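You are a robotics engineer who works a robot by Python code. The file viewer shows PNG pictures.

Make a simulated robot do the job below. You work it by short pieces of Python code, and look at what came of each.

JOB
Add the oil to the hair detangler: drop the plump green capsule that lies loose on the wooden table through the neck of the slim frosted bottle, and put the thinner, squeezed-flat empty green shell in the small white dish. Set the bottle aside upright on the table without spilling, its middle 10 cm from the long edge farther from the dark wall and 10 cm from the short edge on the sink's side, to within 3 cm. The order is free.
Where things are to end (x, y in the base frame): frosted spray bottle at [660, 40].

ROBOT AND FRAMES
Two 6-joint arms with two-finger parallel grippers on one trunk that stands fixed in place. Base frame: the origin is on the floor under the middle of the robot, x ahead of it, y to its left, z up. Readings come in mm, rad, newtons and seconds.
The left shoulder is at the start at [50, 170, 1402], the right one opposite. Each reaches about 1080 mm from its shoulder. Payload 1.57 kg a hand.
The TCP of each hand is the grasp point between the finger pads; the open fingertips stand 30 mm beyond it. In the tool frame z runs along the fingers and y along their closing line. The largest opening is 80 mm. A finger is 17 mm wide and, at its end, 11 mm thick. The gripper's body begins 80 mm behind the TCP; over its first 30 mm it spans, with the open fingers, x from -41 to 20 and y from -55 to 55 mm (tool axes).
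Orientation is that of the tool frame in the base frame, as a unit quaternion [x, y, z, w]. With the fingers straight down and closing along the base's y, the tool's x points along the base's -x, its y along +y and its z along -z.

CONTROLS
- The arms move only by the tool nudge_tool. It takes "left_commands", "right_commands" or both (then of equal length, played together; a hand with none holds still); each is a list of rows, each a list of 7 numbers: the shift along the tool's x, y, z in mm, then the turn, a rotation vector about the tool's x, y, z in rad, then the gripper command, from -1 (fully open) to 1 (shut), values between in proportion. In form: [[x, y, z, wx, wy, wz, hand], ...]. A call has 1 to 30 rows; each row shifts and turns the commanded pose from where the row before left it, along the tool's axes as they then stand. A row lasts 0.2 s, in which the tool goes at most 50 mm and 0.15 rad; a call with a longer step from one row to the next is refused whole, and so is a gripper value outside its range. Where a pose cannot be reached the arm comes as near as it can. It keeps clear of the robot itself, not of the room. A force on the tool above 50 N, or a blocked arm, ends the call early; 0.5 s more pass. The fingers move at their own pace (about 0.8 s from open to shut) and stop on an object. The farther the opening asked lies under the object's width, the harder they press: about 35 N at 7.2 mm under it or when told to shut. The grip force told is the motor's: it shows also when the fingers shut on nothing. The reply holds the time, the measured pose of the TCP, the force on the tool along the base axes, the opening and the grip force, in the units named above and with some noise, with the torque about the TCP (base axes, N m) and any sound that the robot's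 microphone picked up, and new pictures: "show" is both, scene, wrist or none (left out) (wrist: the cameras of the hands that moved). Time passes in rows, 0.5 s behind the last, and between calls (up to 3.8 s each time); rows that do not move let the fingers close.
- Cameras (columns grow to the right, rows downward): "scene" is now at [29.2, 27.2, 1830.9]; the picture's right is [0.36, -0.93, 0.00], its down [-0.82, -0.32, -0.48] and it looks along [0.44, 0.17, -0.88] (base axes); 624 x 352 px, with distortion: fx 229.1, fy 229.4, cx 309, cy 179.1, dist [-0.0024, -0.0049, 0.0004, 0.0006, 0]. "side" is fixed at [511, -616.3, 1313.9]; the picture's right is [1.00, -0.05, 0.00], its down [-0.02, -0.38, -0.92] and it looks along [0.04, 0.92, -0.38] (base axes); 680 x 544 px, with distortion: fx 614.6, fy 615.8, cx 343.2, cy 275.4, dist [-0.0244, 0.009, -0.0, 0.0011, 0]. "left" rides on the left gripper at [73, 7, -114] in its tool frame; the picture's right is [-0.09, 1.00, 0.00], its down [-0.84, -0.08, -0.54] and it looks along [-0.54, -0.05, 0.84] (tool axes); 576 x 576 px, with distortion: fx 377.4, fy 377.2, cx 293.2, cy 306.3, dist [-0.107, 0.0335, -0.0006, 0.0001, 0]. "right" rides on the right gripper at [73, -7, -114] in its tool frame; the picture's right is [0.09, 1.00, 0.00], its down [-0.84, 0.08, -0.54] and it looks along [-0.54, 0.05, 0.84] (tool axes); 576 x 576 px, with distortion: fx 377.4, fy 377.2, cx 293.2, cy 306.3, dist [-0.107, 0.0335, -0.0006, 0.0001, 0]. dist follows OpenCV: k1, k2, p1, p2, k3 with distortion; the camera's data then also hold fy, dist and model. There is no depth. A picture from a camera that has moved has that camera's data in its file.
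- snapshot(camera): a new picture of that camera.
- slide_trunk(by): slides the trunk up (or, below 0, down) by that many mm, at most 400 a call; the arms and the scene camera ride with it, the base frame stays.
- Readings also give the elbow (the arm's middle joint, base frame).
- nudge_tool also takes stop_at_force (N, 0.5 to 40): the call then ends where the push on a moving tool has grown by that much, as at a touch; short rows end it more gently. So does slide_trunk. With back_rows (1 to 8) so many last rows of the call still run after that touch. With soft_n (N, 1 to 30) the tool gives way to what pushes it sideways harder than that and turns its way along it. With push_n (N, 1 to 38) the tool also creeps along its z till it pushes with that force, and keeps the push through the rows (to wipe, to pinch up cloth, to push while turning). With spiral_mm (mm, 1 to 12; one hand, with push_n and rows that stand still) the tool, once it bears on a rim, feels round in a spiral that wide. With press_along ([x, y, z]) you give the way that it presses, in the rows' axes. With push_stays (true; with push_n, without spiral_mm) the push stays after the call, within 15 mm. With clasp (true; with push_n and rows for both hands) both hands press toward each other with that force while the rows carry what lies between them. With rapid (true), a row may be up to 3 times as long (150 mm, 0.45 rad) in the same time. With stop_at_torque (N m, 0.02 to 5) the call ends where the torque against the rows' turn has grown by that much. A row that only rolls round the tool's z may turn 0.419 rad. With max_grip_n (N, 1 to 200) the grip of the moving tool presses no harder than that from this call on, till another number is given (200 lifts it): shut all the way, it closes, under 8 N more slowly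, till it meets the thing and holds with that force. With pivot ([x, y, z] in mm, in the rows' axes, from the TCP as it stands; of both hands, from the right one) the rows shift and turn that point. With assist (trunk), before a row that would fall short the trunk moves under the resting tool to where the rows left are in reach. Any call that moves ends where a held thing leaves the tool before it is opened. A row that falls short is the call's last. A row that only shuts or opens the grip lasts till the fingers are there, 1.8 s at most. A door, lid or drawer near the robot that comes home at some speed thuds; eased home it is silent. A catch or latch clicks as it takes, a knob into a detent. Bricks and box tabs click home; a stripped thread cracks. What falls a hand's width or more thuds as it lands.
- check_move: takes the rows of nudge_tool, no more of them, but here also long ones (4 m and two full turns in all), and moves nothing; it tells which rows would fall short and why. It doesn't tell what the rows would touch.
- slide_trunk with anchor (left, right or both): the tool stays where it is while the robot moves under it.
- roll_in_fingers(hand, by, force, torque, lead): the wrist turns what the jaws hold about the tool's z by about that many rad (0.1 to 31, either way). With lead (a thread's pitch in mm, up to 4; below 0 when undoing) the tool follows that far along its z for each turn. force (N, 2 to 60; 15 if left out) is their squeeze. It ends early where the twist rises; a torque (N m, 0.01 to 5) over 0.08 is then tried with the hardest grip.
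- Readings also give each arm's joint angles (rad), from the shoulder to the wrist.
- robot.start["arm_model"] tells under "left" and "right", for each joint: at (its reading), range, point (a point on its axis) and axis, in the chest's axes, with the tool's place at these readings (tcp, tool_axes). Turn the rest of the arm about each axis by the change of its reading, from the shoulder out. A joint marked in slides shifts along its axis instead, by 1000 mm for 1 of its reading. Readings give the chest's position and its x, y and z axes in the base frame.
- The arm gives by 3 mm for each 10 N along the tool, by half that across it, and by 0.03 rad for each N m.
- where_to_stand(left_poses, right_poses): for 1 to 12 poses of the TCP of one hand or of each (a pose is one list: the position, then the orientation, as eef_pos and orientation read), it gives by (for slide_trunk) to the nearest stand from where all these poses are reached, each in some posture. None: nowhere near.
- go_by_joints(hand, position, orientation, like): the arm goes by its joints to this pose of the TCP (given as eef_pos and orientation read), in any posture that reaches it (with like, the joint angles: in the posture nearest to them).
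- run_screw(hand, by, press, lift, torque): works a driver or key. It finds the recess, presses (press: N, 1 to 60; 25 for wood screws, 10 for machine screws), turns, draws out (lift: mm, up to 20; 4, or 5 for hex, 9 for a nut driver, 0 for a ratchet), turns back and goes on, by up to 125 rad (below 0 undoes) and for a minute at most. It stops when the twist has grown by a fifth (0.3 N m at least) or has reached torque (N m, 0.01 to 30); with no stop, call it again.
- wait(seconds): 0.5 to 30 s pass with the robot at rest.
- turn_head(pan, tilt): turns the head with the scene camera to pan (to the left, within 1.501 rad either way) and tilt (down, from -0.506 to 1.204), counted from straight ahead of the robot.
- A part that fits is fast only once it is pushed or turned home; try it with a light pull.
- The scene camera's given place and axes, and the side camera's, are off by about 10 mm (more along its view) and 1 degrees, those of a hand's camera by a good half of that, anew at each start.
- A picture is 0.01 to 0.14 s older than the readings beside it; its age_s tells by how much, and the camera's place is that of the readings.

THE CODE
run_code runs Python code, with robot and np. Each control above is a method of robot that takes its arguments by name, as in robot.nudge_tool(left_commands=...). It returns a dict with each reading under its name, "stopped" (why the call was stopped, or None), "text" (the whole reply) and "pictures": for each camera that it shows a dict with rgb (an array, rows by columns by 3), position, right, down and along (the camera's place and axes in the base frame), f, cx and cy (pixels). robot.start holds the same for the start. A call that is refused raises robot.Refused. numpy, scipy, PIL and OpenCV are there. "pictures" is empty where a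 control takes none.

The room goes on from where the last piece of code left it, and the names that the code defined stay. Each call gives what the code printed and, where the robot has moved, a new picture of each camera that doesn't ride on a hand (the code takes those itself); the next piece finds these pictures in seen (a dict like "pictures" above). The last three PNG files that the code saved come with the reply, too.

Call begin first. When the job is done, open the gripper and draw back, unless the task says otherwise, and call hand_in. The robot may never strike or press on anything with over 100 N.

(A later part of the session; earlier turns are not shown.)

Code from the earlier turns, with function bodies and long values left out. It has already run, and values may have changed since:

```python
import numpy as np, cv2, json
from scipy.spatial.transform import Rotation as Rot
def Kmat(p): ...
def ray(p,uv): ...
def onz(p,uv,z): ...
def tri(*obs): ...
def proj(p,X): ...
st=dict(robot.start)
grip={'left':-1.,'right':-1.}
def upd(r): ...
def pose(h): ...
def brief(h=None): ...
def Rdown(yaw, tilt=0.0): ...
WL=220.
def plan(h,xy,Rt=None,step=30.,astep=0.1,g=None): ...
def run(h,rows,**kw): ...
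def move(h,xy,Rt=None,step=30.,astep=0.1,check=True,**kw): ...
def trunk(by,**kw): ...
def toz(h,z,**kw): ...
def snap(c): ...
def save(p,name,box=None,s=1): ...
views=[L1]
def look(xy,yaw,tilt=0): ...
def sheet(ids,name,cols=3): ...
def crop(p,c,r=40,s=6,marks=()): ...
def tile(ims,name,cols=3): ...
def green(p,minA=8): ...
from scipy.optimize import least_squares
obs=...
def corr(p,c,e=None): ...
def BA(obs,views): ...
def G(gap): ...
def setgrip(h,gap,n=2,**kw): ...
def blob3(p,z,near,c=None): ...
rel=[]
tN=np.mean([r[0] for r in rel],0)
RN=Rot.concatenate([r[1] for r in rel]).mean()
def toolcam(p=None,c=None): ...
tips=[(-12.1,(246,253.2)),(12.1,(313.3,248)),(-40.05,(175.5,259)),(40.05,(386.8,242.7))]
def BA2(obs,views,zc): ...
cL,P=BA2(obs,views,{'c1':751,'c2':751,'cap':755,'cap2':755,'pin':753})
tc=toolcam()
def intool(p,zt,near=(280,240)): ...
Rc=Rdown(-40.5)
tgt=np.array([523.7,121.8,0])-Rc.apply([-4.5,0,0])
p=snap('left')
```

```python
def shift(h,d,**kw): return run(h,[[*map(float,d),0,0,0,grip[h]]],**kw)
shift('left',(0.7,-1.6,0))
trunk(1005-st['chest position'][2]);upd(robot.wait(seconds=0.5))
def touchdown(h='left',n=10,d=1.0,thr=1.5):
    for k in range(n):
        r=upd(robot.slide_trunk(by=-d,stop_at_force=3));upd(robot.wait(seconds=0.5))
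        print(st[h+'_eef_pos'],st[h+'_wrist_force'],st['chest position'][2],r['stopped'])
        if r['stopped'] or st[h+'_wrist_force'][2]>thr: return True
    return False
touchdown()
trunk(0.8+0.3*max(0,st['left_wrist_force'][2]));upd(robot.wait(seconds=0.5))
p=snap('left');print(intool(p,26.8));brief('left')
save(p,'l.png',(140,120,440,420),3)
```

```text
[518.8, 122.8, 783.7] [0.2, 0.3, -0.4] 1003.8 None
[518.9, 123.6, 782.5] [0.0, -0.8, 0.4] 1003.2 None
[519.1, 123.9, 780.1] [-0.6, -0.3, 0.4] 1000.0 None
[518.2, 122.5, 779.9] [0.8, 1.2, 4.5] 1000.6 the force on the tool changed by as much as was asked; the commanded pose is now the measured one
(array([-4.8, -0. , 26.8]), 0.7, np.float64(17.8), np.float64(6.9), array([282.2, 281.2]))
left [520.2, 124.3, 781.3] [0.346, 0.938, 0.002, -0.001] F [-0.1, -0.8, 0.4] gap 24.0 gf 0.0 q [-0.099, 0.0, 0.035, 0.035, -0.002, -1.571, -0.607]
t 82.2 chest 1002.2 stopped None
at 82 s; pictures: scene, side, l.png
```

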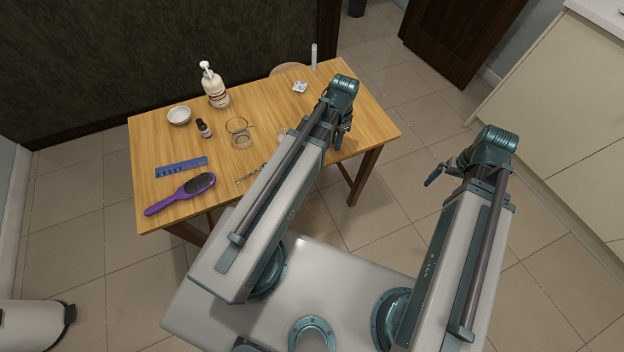

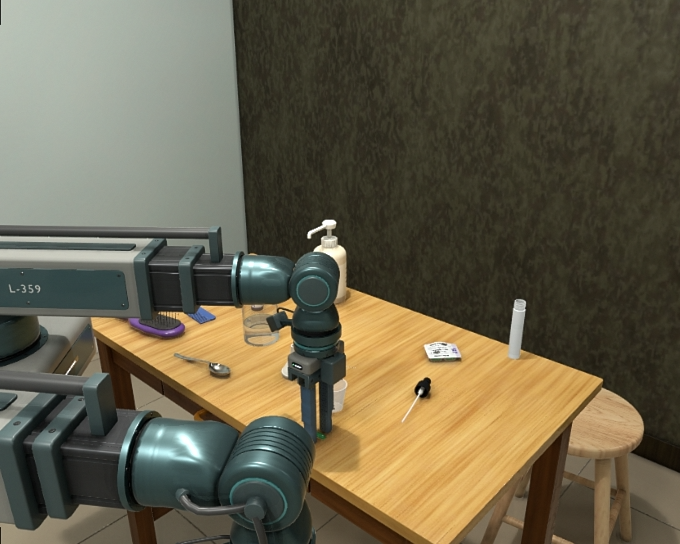

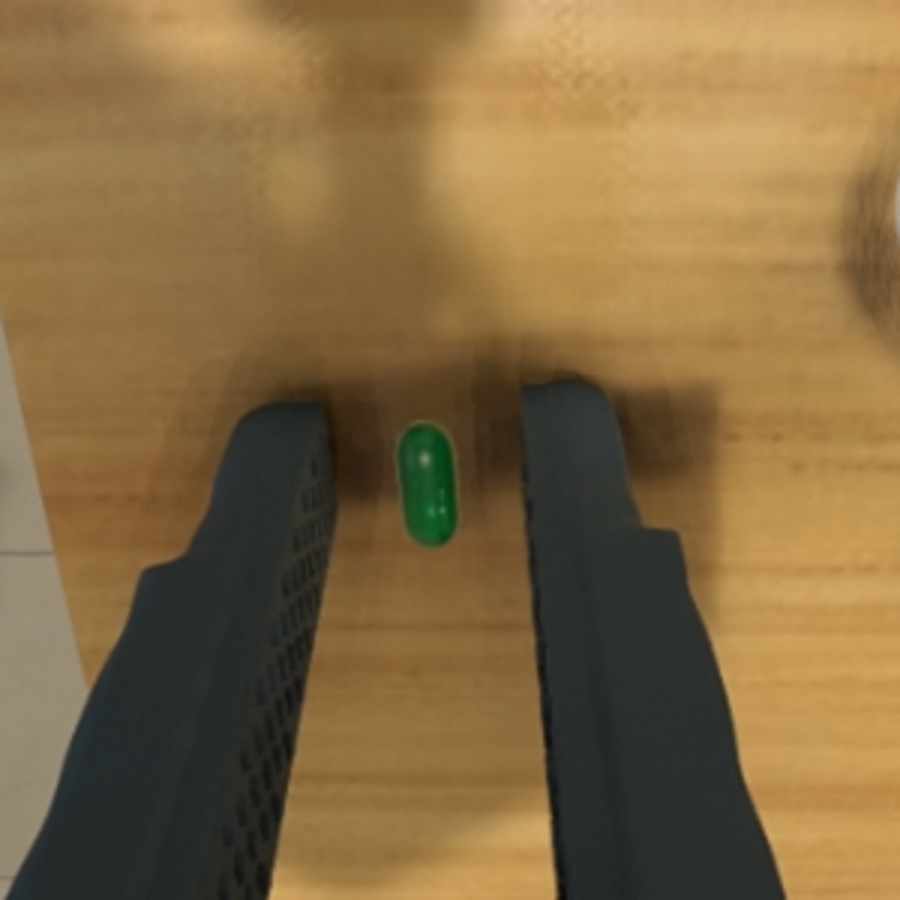

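```python
shift('left',(-0.8,0,0))
setgrip('left',14,n=2,max_grip_n=5)
setgrip('left',0,n=8,max_grip_n=5);upd(robot.wait(seconds=0.7));brief('left')
p1=snap('left');print(intool(p1,26.8))
trunk(15);upd(robot.wait(seconds=0.5));brief('left')
p2=snap('left');print(intool(p2,26.8))
tile([crop(p1,(282,275),r=50,s=6),crop(p2,(282,275),r=50,s=6)],'n.png',2)
```

```text
left [519.6, 122.4, 781.3] [0.345, 0.938, 0.004, 0.0] F [-0.4, -0.3, 0.4] gap 6.8 gf 17.9 q [-0.105, 0.0, 0.035, 0.035, -0.005, -1.571, -0.602]
t 88.5 chest 1002.2 stopped None
(array([-4.3, -0.1, 26.8]), 4.5, np.float64(17.1), np.float64(5.3), array([282. , 280.3]))
left [519.6, 121.5, 796.0] [0.345, 0.938, 0.004, 0.0] F [0.2, -0.8, -1.1] gap 6.8 gf 17.7 q [-0.103, 0.0, 0.035, 0.035, -0.005, -1.571, -0.604]
t 90.0 chest 1017.0 stopped None
(array([-4. , -0.3, 26.8]), 1.8, np.float64(18.1), np.float64(6.5), array([281.3, 279.5]))
at 90 s; pictures: scene, side, n.png
```

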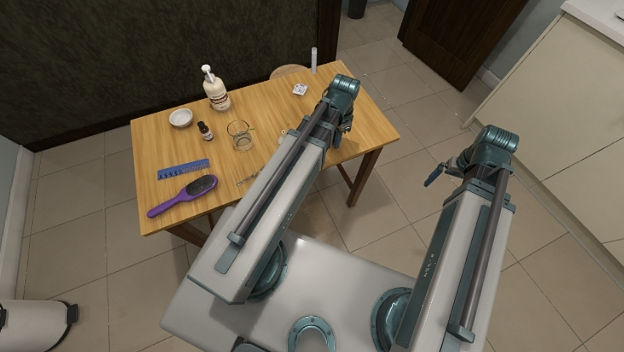

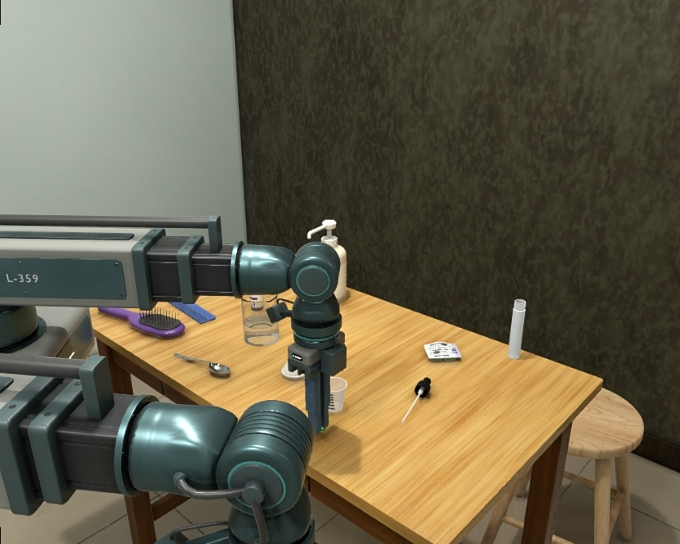

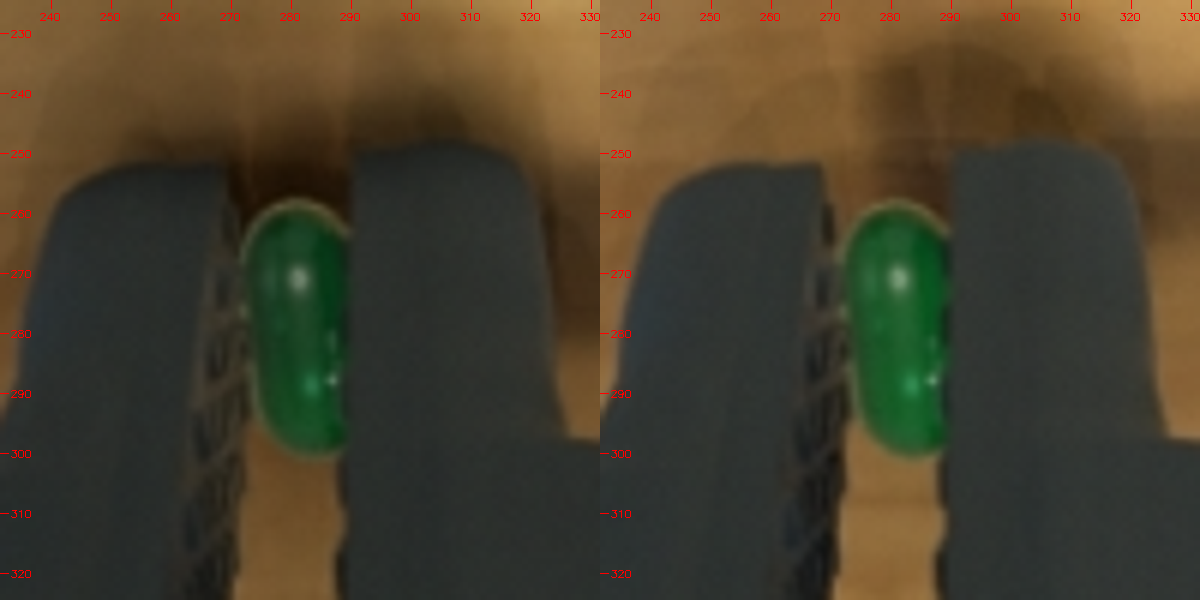

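```python
trunk(-14.7);upd(robot.wait(seconds=0.5));brief('left')
r=setgrip('left',0,n=4,max_grip_n=5);print(r['text'])
upd(robot.wait(seconds=1));brief('left')
p2=snap('left');print(intool(p2,26.8))
```

```text
left [519.4, 122.2, 783.1] [0.345, 0.938, 0.004, 0.0] F [0.2, -1.0, 0.0] gap 6.8 gf 17.7 q [-0.103, 0.0, 0.035, 0.035, -0.005, -1.571, -0.604]
t 91.1 chest 1004.0 stopped None
time_s: 92.0
left_eef_pos: [519.4, 122.2, 783.1]
left_orientation: [0.345, 0.938, 0.004, 0.0]
left_wrist_force: [0.0, 1.4, 0.7]
left_mean force: [0.03, 0.11, -0.06]
left_torque: [0.0, -0.03, -0.02]
left_finger_gap: 6.8
left_grip_force: 17.8
left_joint angles: [-0.103, 0.0, 0.035, 0.035, -0.005, -1.571, -0.604]
left_elbow: [419.5, 130.5, 1003.1]
right_eef_pos: [480.1, -250.3, 782.3]
right_orientation: [0.0, 1.0, 0.0, -0.001]
right_wrist_force: [0.6, -0.6, -0.3]
right_mean force: [-0.04, -0.04, -0.23]
right_torque: [-0.02, 0.04, 0.01]
right_finger_gap: 80.0
right_grip_force: 0.0
right_joint angles: [0.185, 0.0, 0.003, 0.031, -0.002, -1.573, -0.185]
right_elbow: [382.1, -232.1, 1005.7]
left joints allow a turn about the tool's z of: [2.269, -3.491]
trunk travel left (down, up): [-509.0, 461.0]
chest position: [0.9, 0.2, 1004.0]
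chest axes: [[1.0, 0.0, -0.0009], [0.0, 1.0, 0.0002], [0.0009, -0.0002, 1.0]]
head pan, tilt: [0.368, 1.073]
left [519.4, 122.2, 783.1] [0.345, 0.938, 0.004, 0.0] F [0.0, 0.0, -0.3] gap 6.8 gf 17.8 q [-0.103, 0.0, 0.035, 0.035, -0.005, -1.569, -0.604]
t 93.0 chest 1004.0 stopped None
(array([-4.3, -0.1, 26.8]), 4.6, np.float64(17.1), np.float64(5.4), array([281.9, 280.3]))
at 93 s; pictures: scene, side
```

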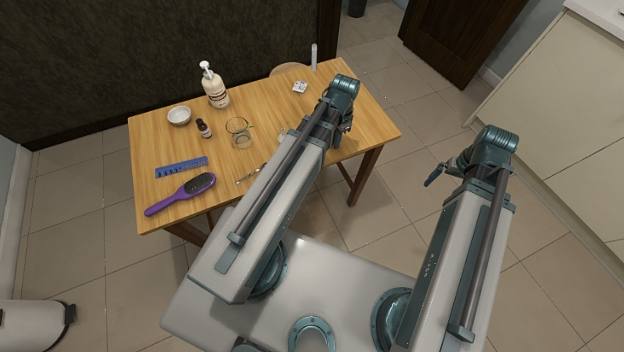

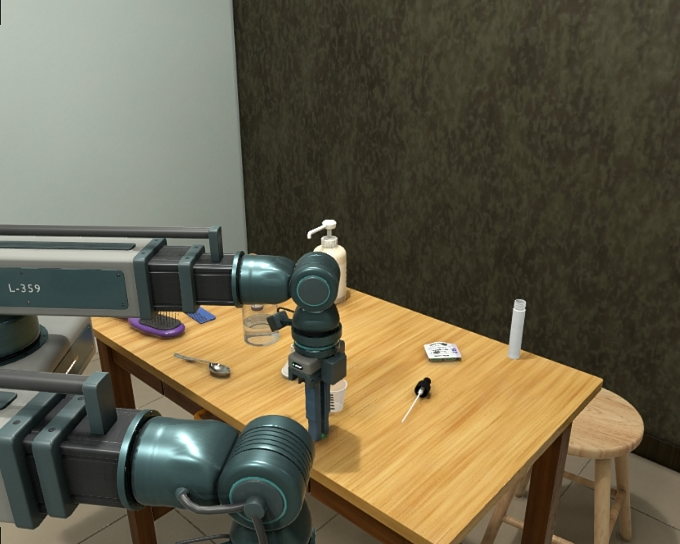

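```python
trunk(-1.5);upd(robot.wait(seconds=0.5));brief('left')
r=setgrip('left',5.4,n=5);brief('left')
upd(robot.wait(seconds=1));brief('left')
p2=snap('left');print(intool(p2,26.8))
tile([crop(p1,(282,275),r=50,s=6),crop(p2,(282,275),r=50,s=6)],'n.png',2)
```

```text
left [519.3, 120.8, 779.6] [0.346, 0.938, 0.004, 0.0] F [0.8, -0.8, 15.8] gap 6.8 gf 18.1 q [-0.103, 0.0, 0.035, 0.035, -0.005, -1.567, -0.604]
t 94.1 chest 1000.7 stopped None
left [519.3, 120.8, 779.6] [0.346, 0.938, 0.004, 0.0] F [0.1, 1.2, 15.4] gap 6.8 gf 16.9 q [-0.105, 0.0, 0.035, 0.035, -0.007, -1.569, -0.602]
t 95.8 chest 1000.7 stopped None
left [519.3, 120.8, 779.6] [0.346, 0.938, 0.004, 0.0] F [-1.1, 0.7, 14.9] gap 6.8 gf 17.8 q [-0.105, 0.0, 0.035, 0.035, -0.007, -1.569, -0.602]
t 96.8 chest 1000.7 stopped None
(array([-4.4, -0.1, 26.8]), 3.7, np.float64(17.6), np.float64(5.6), array([281.8, 280.5]))
at 97 s; pictures: scene, side, n.png
```

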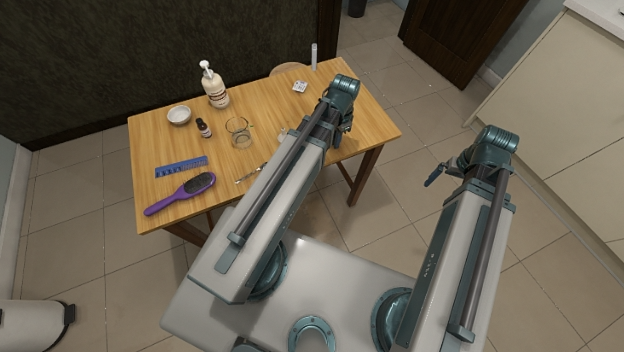

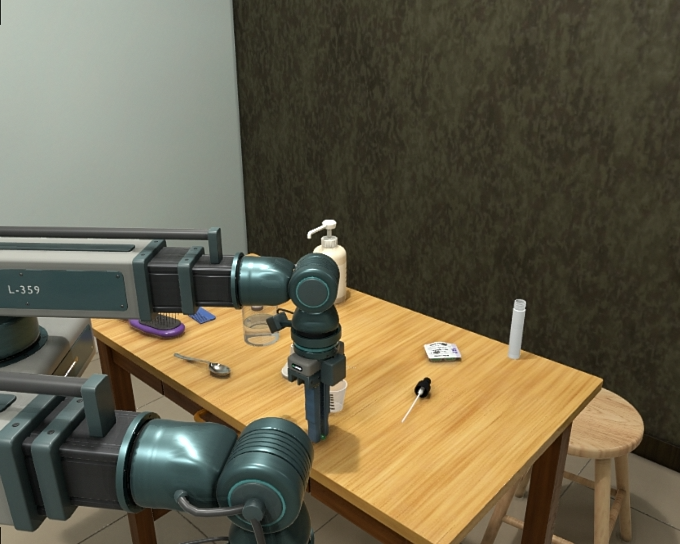

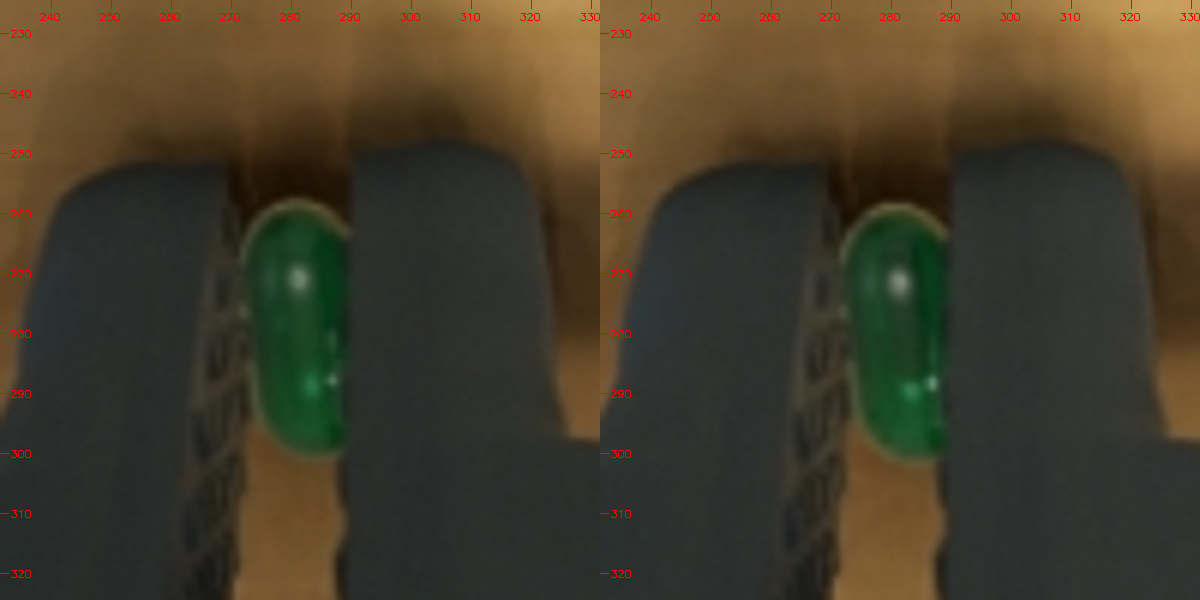

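```python
trunk(150);brief('left')
print('platform corner',onz(seen['side'],(92,323),892).round(),onz(seen['side'],(90,325),892).round())
PHI=60.;u=np.array([np.cos(np.radians(PHI)),np.sin(np.radians(PHI)),0]);Rh=Rdown(PHI-180,-90)
print(Rh.as_matrix().round(2))
tcp1=P['neck']-u*(27+45)
w1=tcp1-WL*u
move('left',w1[:2],Rdown(PHI-180,0),step=20,astep=0.08);brief('left')
move('left',tcp1[:2],Rh,step=20,astep=0.08);upd(robot.wait(seconds=0.5));brief('left')
p=snap('left');print(intool(p,26.8));save(p,'l.png',s=1.5)
```

```text
left [518.8, 122.3, 930.9] [0.346, 0.938, 0.003, -0.001] F [0.8, 0.1, -0.3] gap 6.8 gf 17.7 q [-0.103, 0.0, 0.035, 0.035, -0.005, -1.571, -0.602]
t 99.0 chest 1150.9 stopped None
platform corner [167. 236. 892.] [166. 229. 892.]
[[ 0.    0.87  0.5 ]
 [ 0.   -0.5   0.87]
 [ 1.    0.   -0.  ]]
left [737.7, 88.5, 931.3] [0.868, 0.497, 0.002, -0.001] F [-0.3, -0.1, 0.0] gap 6.8 gf 17.7 q [-0.119, 0.0, 0.145, 0.145, -0.003, -1.569, -1.981]
t 103.1 chest 1150.4 stopped None
left [845.1, 279.6, 1149.2] [0.61, 0.358, 0.611, -0.356] F [-0.1, -0.7, 1.1] gap 6.8 gf 18.3 q [-0.119, 0.0, 0.145, 0.145, -1.569, -1.175, -1.566]
t 108.0 chest 1150.4 stopped None
(array([-3.7, -0.3, 26.8]), 2.8, np.float64(17.6), np.float64(4.8), array([281.3, 278.9]))
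at 108 s; pictures: scene, side, l.png
```

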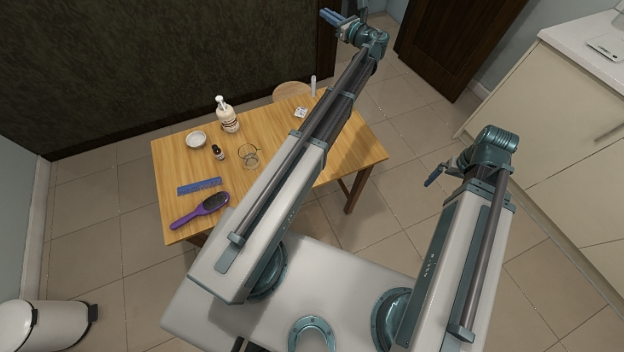

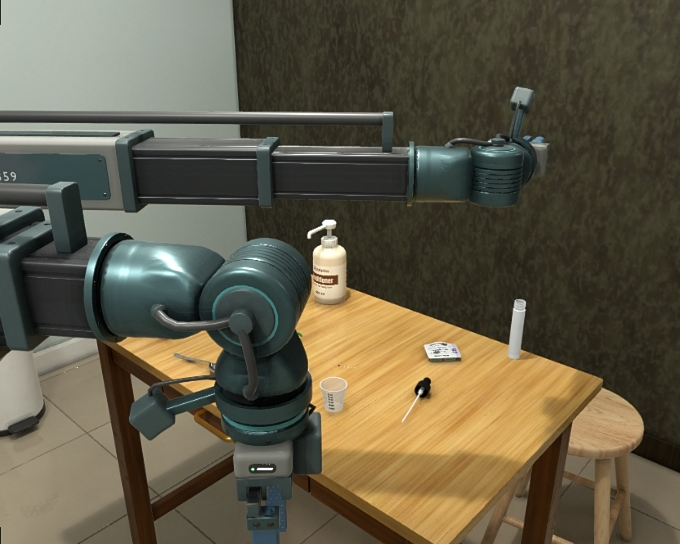

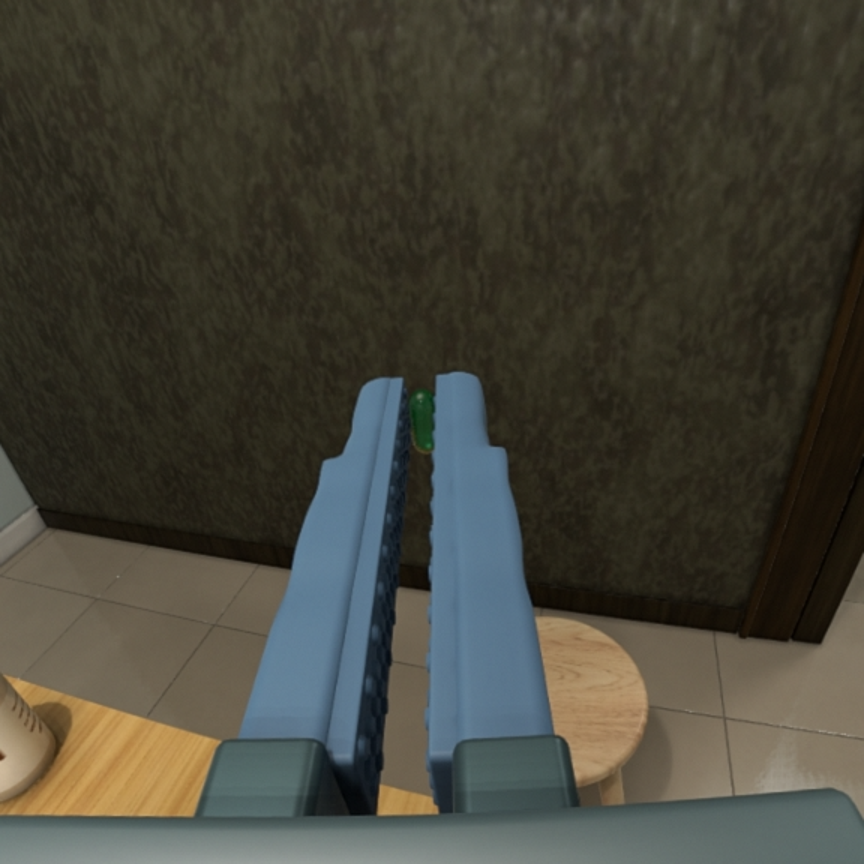

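```python
trunk(-170);trunk(-65,stop_at_force=8);upd(robot.wait(seconds=0.5));brief()
p=snap('left');pA=p;print(intool(p,26.8),proj(corr(p,cL),P['neck']));save(p,'l.png',s=1.5)
```

```text
left [845.2, 279.9, 915.4] [0.611, 0.358, 0.611, -0.355] F [0.0, 0.4, 0.0] gap 6.8 gf 17.4 q [-0.117, 0.0, 0.145, 0.145, -1.567, -1.173, -1.567]
right [479.5, -250.1, 697.2] [0.0, 1.0, 0.0, -0.001] F [0.2, 0.3, 1.1] gap 80.0 gf 0.1 q [0.185, 0.0, 0.005, 0.031, -0.002, -1.571, -0.185]
t 115.5 chest 916.7 stopped None
(array([-3.3, -0.3, 26.8]), 2.8, np.float64(17.6), np.float64(5.3), array([281.1, 278. ])) [[295.98897573 315.37561683]]
at 116 s; pictures: scene, side, l.png
```

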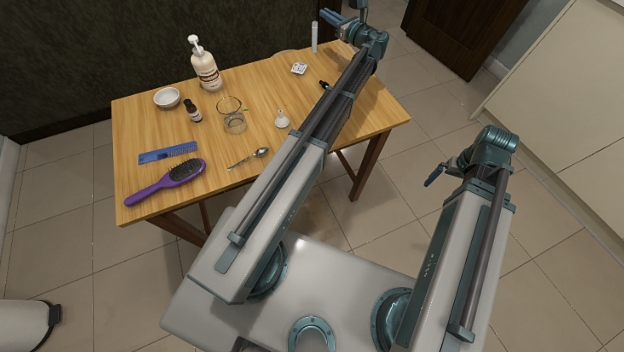

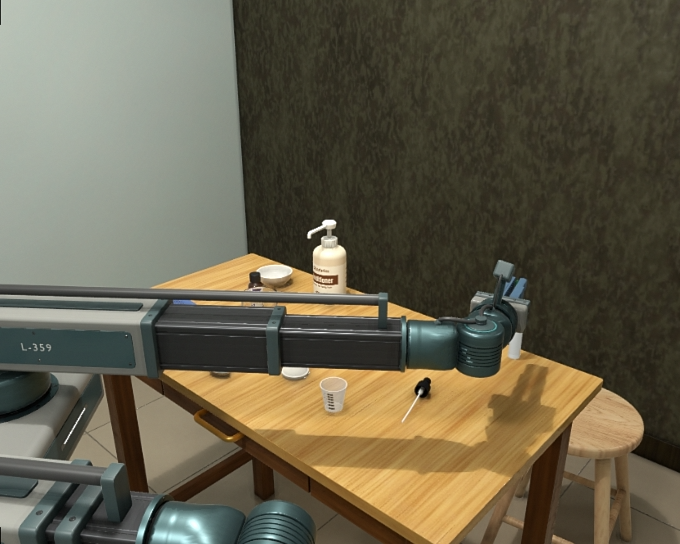

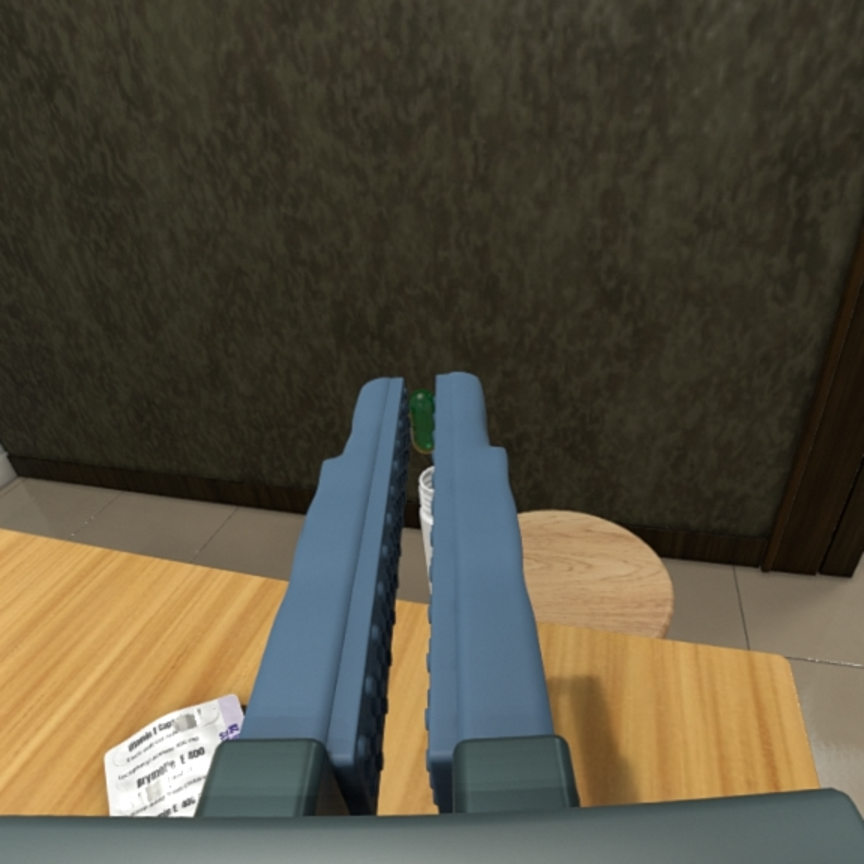

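```python
trunk(-31,stop_at_force=8);upd(robot.wait(seconds=0.5));brief('left')
pB=snap('left');uvB=proj(corr(pB,cL),P['neck'])[0];print(uvB)
def ring(p,Cn,r=9.3,n=24): return proj(p,[Cn+r*np.array([np.cos(a),np.sin(a),0]) for a in np.linspace(0,2*np.pi,n,endpoint=False)])
run('left',[[0,-10,0,0,0,0,grip['left']]]*3);upd(robot.wait(seconds=0.5));brief('left')
pC=snap('left');uvC=proj(corr(pC,cL),P['neck'])[0];print(uvC)
tile([crop(pB,uvB,r=35,s=10,marks=ring(corr(pB,cL),P['neck'])),crop(pC,uvC,r=35,s=10,marks=ring(corr(pC,cL),P['neck']))],'n.png',2)
```

```text
left [843.8, 280.2, 885.4] [0.611, 0.358, 0.61, -0.354] F [0.2, -0.9, -0.5] gap 6.8 gf 17.6 q [-0.119, 0.0, 0.145, 0.145, -1.567, -1.173, -1.567]
t 118.8 chest 886.7 stopped None
[292.03780257 263.70479445]
left [819.0, 294.1, 883.7] [0.611, 0.357, 0.611, -0.355] F [-0.1, -0.5, 0.7] gap 6.8 gf 17.4 q [-0.101, 0.0, 0.131, 0.131, -1.571, -1.157, -1.566]
t 120.2 chest 885.1 stopped None
[350.73068979 261.23903891]
at 120 s; pictures: scene, side, n.png
```

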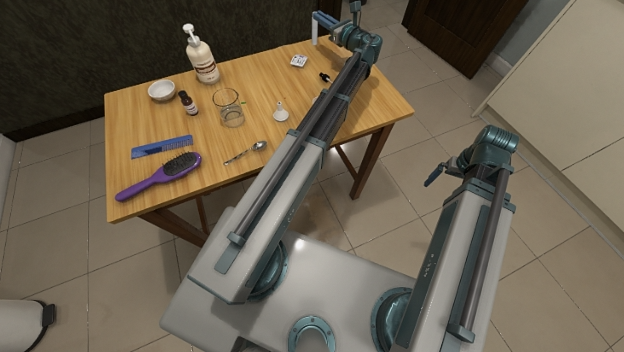

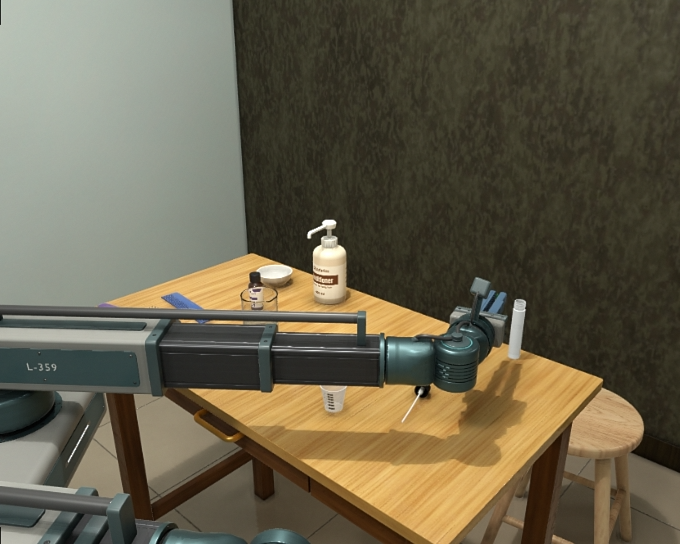

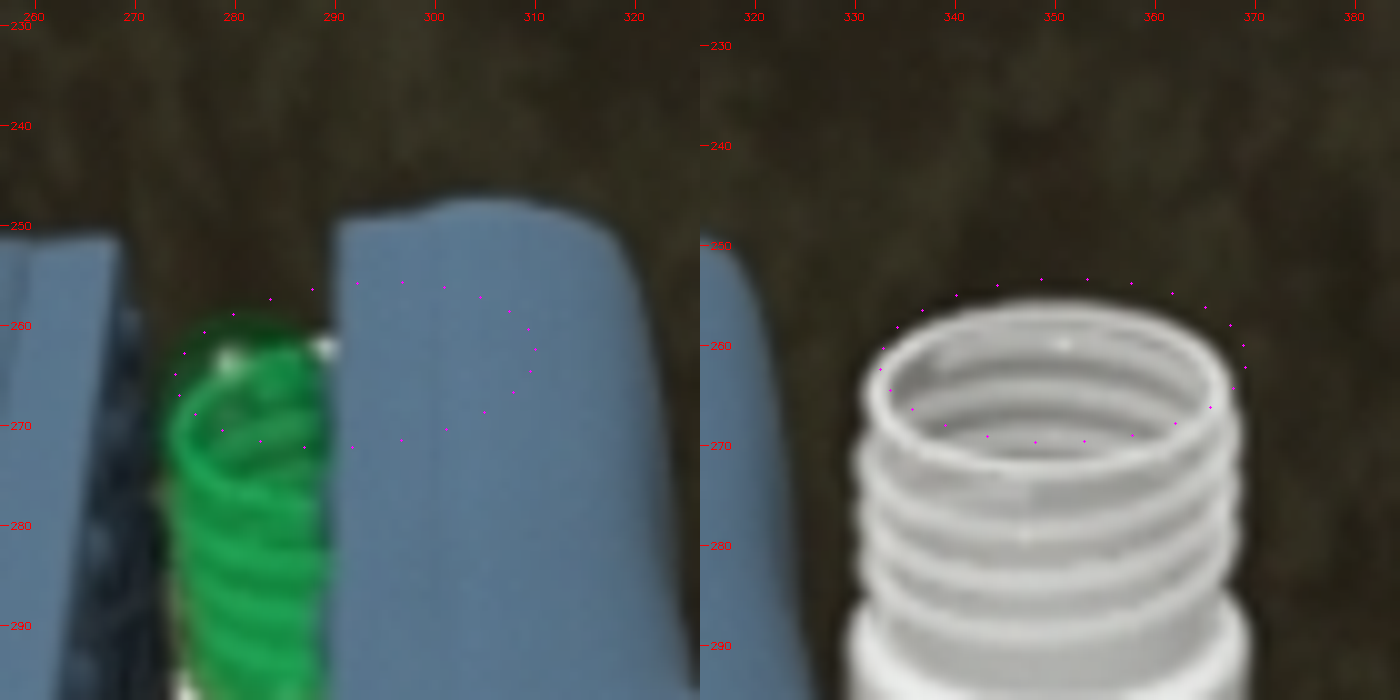

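```python
g=grip['left']
run('left',[[0,0,15,0,0,0,g]]*3);upd(robot.wait(seconds=0.5));brief('left')
pD=snap('left');uvD=proj(corr(pD,cL),P['neck'])[0];print(uvD)
run('left',[[0,10,0,0,0,0,g]]*6);upd(robot.wait(seconds=0.5));brief('left')
pE=snap('left');uvE=proj(corr(pE,cL),P['neck'])[0];print(uvE)
tile([crop(pD,uvD,r=35,s=10,marks=ring(corr(pD,cL),P['neck'])),crop(pE,uvE,r=35,s=10,marks=ring(corr(pE,cL),P['neck']))],'n.png',2)
```

```text
left [840.4, 334.6, 883.4] [0.61, 0.359, 0.611, -0.354] F [-0.1, 0.5, -0.5] gap 6.8 gf 17.6 q [-0.04, 0.0, 0.141, 0.141, -1.569, -1.094, -1.566]
t 121.8 chest 885.1 stopped None
[364.56716895 309.24993417]
left [891.8, 304.5, 883.8] [0.611, 0.357, 0.611, -0.355] F [0.7, -0.2, 0.0] gap 6.8 gf 17.9 q [-0.077, 0.0, 0.168, 0.168, -1.571, -1.133, -1.566]
t 123.8 chest 885.1 stopped None
[221.87902974 318.13619992]
at 124 s; pictures: scene, side, n.png
```

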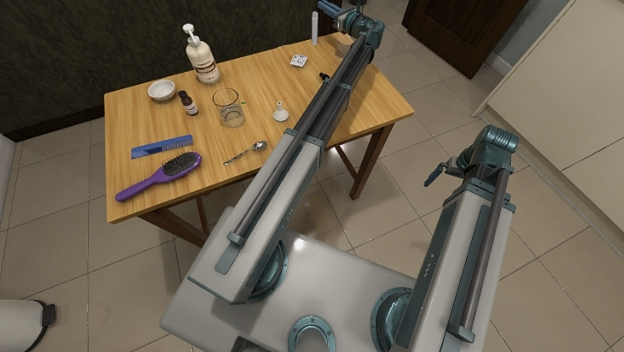

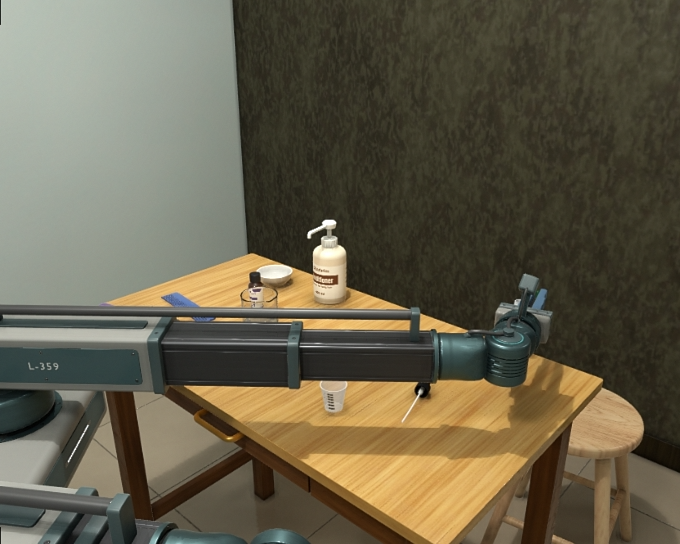

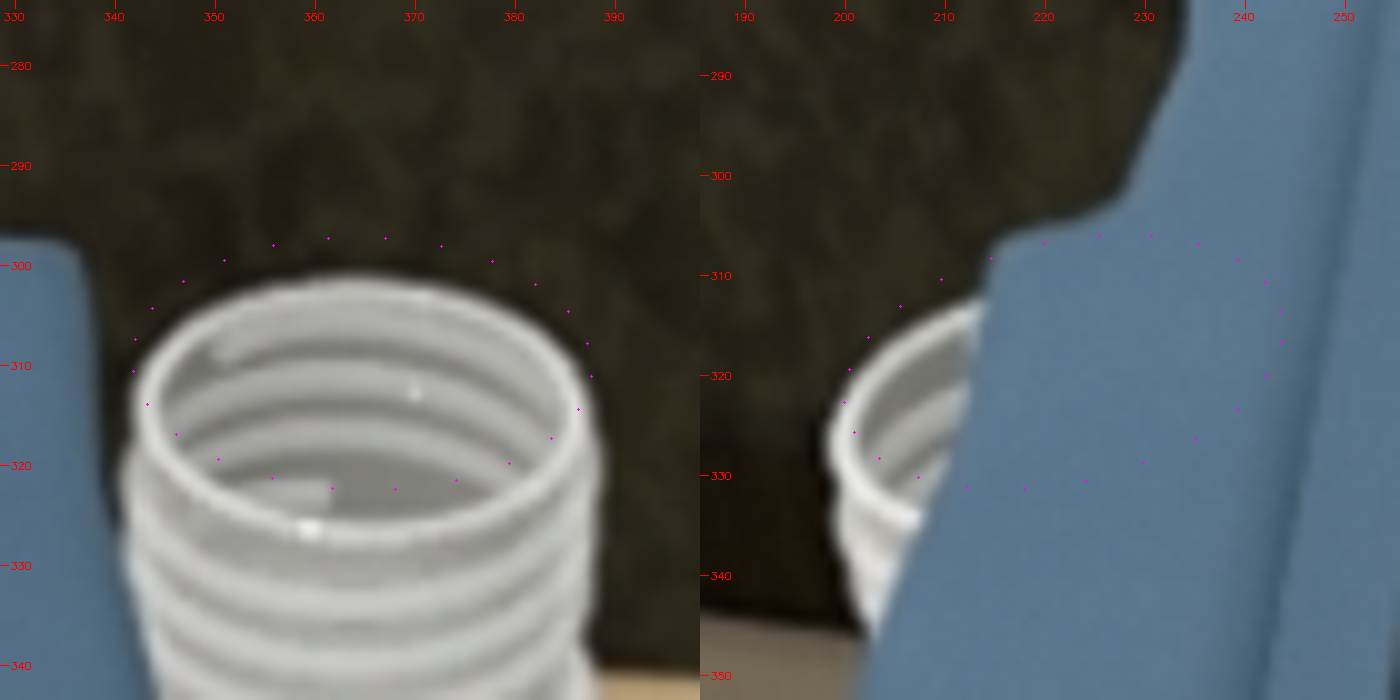

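```python
run('left',[[0,7.5,0,0,0,0,g]]*2);upd(robot.wait(seconds=0.5));brief('left')
pF=snap('left')
from scipy.ndimage import map_coordinates
from scipy.optimize import minimize
tc=toolcam()
def tring(Ct,r=8.9,n=60):
    a=np.linspace(0,2*np.pi,n,endpoint=False);return proj(tc,np.array(Ct)+r*np.c_[0*a,np.cos(a),np.sin(a)])
def rimscore(p,Ct,r):
    im=p['rgb'].astype(float).mean(2);f=lambda rr:map_coordinates(im,tring(Ct,rr)[:,::-1].T,order=3,prefilter=False).mean()
    return f(r)-0.5*(f(r-0.9)+f(r+0.9))
offs=[(pC,np.array([0,-75,-45.])),(pD,np.array([0,-75,0.])),(pF,np.zeros(3))]
x0=pF['R'].inv().apply(P['neck']-pF['tcp'])+[-1.5,0,0];print('prior',x0.round(1))
best=None
for dx in(-1,0,1):
  for dy in(-1,0,1):
    s=minimize(lambda x:-sum(rimscore(p,x[:3]-o,x[3]) for p,o in offs),np.r_[x0+[dx,dy,0],8.9],method='Nelder-Mead',options=dict(initial_simplex=np.r_[x0+[dx,dy,0],8.9]+np.r_[np.zeros((1,4)),np.diag([.7,.7,1.5,.3])]))
    if best is None or s.fun<best.fun: best=s
print(best.x.round(2),best.fun);NT=best.x[:3];RR=best.x[3]
tile([crop(p,proj(tc,NT-o)[0],r=30,s=10,marks=tring(NT-o,RR,30)) for p,o in offs],'n.png',3)
```

```text
left [905.6, 297.5, 882.9] [0.61, 0.358, 0.611, -0.356] F [0.1, -0.1, -0.2] gap 6.8 gf 17.9 q [-0.086, 0.0, 0.175, 0.175, -1.571, -1.141, -1.566]
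t 125.1 chest 885.1 stopped None
prior [-20.9 -41.7  27.3]
[-17.76 -38.5   23.5    9.43] -3.7279819991314156
at 125 s; pictures: scene, side, n.png
```

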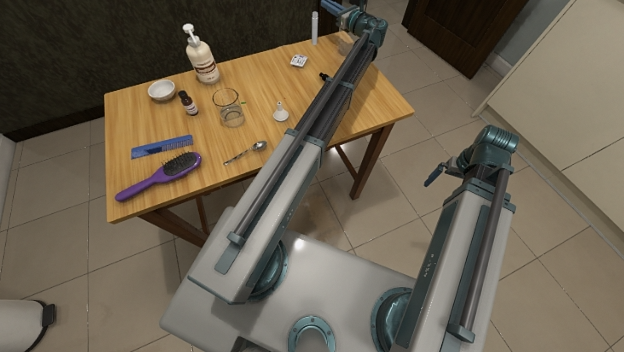

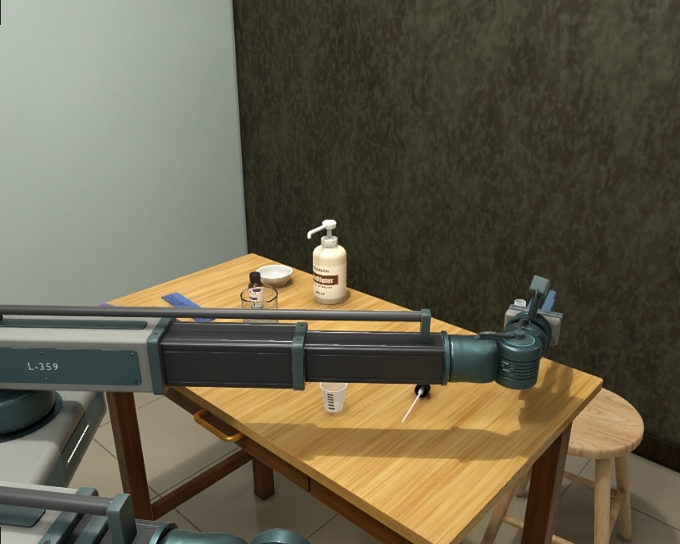

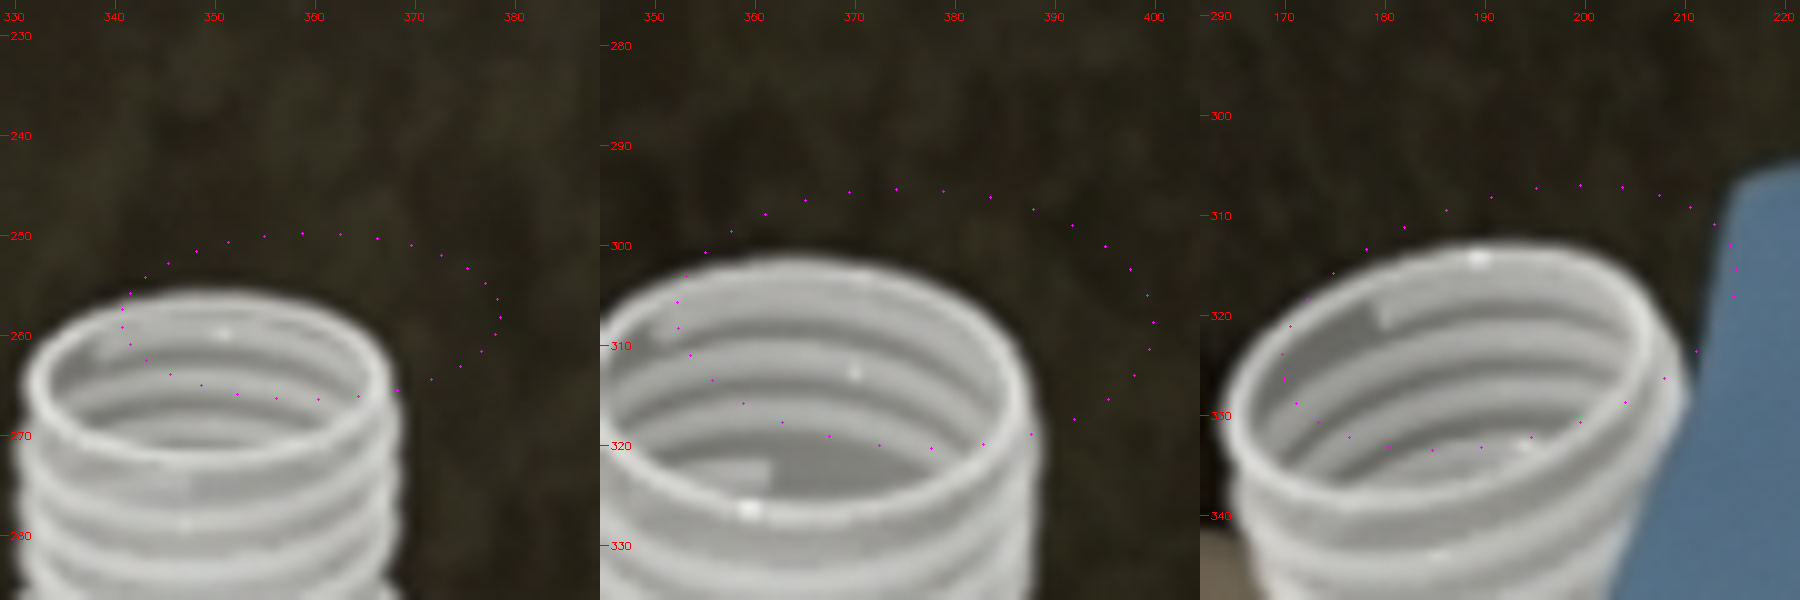

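```python
bb=[(349.35,264.3,36.5,17.8),(364.7,314.3,46.2,27.4),(185.35,325.95,43.3,26.9)]
def bbox(Ct,r):
    u=tring(Ct,r,180);lo,hi=u.min(0),u.max(0);return np.r_[(lo+hi)/2,hi-lo+0.6]
s=least_squares(lambda x:np.concatenate([bbox(x[:3]-o,x[3])-b for (p,o),b in zip(offs,bb)]),np.r_[x0,9.3])
print(s.x.round(2),s.fun.round(1));NT=s.x[:3];RR=s.x[3]
for (p,o),b in zip(offs,bb):
    s1=least_squares(lambda x:bbox(np.r_[-21.3,x]-o,9.3)[:2]-b[:2],x0[1:]);print('height fixed',s1.x.round(1))
tile([crop(p,proj(tc,NT-o)[0],r=30,s=10,marks=tring(NT-o,RR,30)) for p,o in offs],'n.png',3)
print(pF['tcp']+pF['R'].apply(NT),P['neck'])
```

```text
[-21.78 -42.99  25.24   9.27] [ 0.9  0.1  0.6 -0.7 -0.7 -0.3 -0.1 -1.3 -0.1  0.4  0.8 -0.4]
height fixed [-43.5  24.5]
height fixed [-42.9  24.3]
height fixed [-42.8  24.9]
[880.56481966 340.53798306 860.97978388] [882.67601761 341.70877674 863.36669643]
at 125 s; pictures: n.png
```

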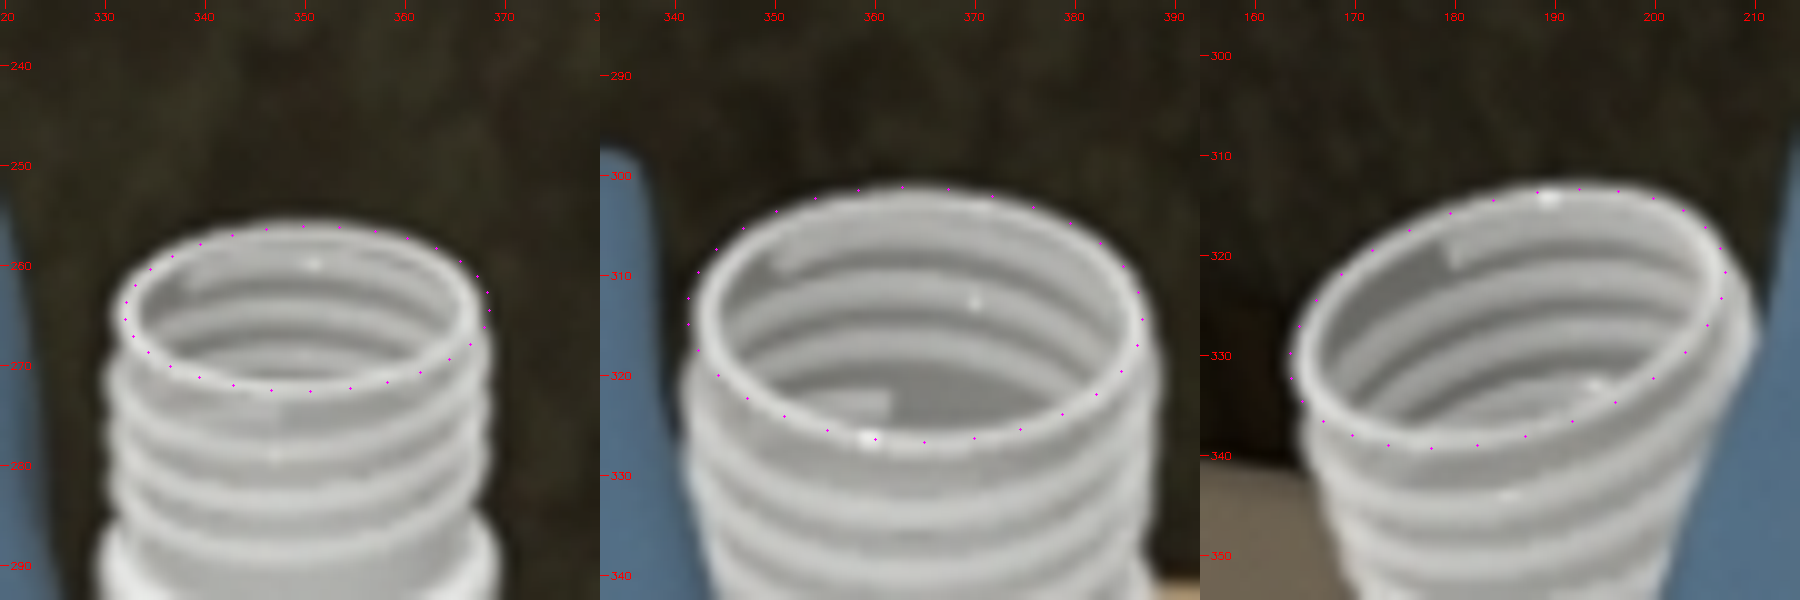

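```python
run('left',[[0,-43/5,-0.06,0,0,0,g]]*5);upd(robot.wait(seconds=0.5));brief('left')
NT2=NT-np.array([0,-43,-0.3])
pG=snap('left')
def dip(d,**kw):
    th=d/247.;n=max(1,int(abs(d)/2))
    return run('left',[[float(-WL*np.sin(th/n)),0,float(WL*(np.cos(th/n)-1)),0,float(-th/n),0,grip['left']]]*n,**kw)
def afterdip(X,d):
    o=np.array([0,0,-WL]);return Rot.from_rotvec([0,d/247.,0]).apply(X-o)+o
dip(6,stop_at_force=2.5);upd(robot.wait(seconds=0.5));brief('left')
NT3=afterdip(NT2,6);print(NT2,NT3)
pH=snap('left')
tile([crop(pG,(285,295),r=45,s=9,marks=tring(NT2,RR,60)),crop(pH,(285,295),r=45,s=9,marks=tring(NT3,RR,60))],'n.png',2)
```

```text
left [868.5, 317.6, 883.7] [0.612, 0.358, 0.611, -0.354] F [0.3, 0.1, 0.1] gap 6.8 gf 18.0 q [-0.061, 0.0, 0.155, 0.155, -1.567, -1.117, -1.567]
t 127.1 chest 885.1 stopped None
left [868.2, 318.0, 877.7] [0.618, 0.362, 0.603, -0.35] F [0.2, -0.2, -0.4] gap 6.8 gf 17.5 q [-0.061, 0.0, 0.155, 0.155, -1.541, -1.117, -1.578]
t 128.6 chest 885.1 stopped None
[-2.17794639e+01  8.11576541e-03  2.55364213e+01] [-1.58091775e+01  8.11576541e-03  2.59929859e+01]
at 129 s; pictures: scene, side, n.png
```

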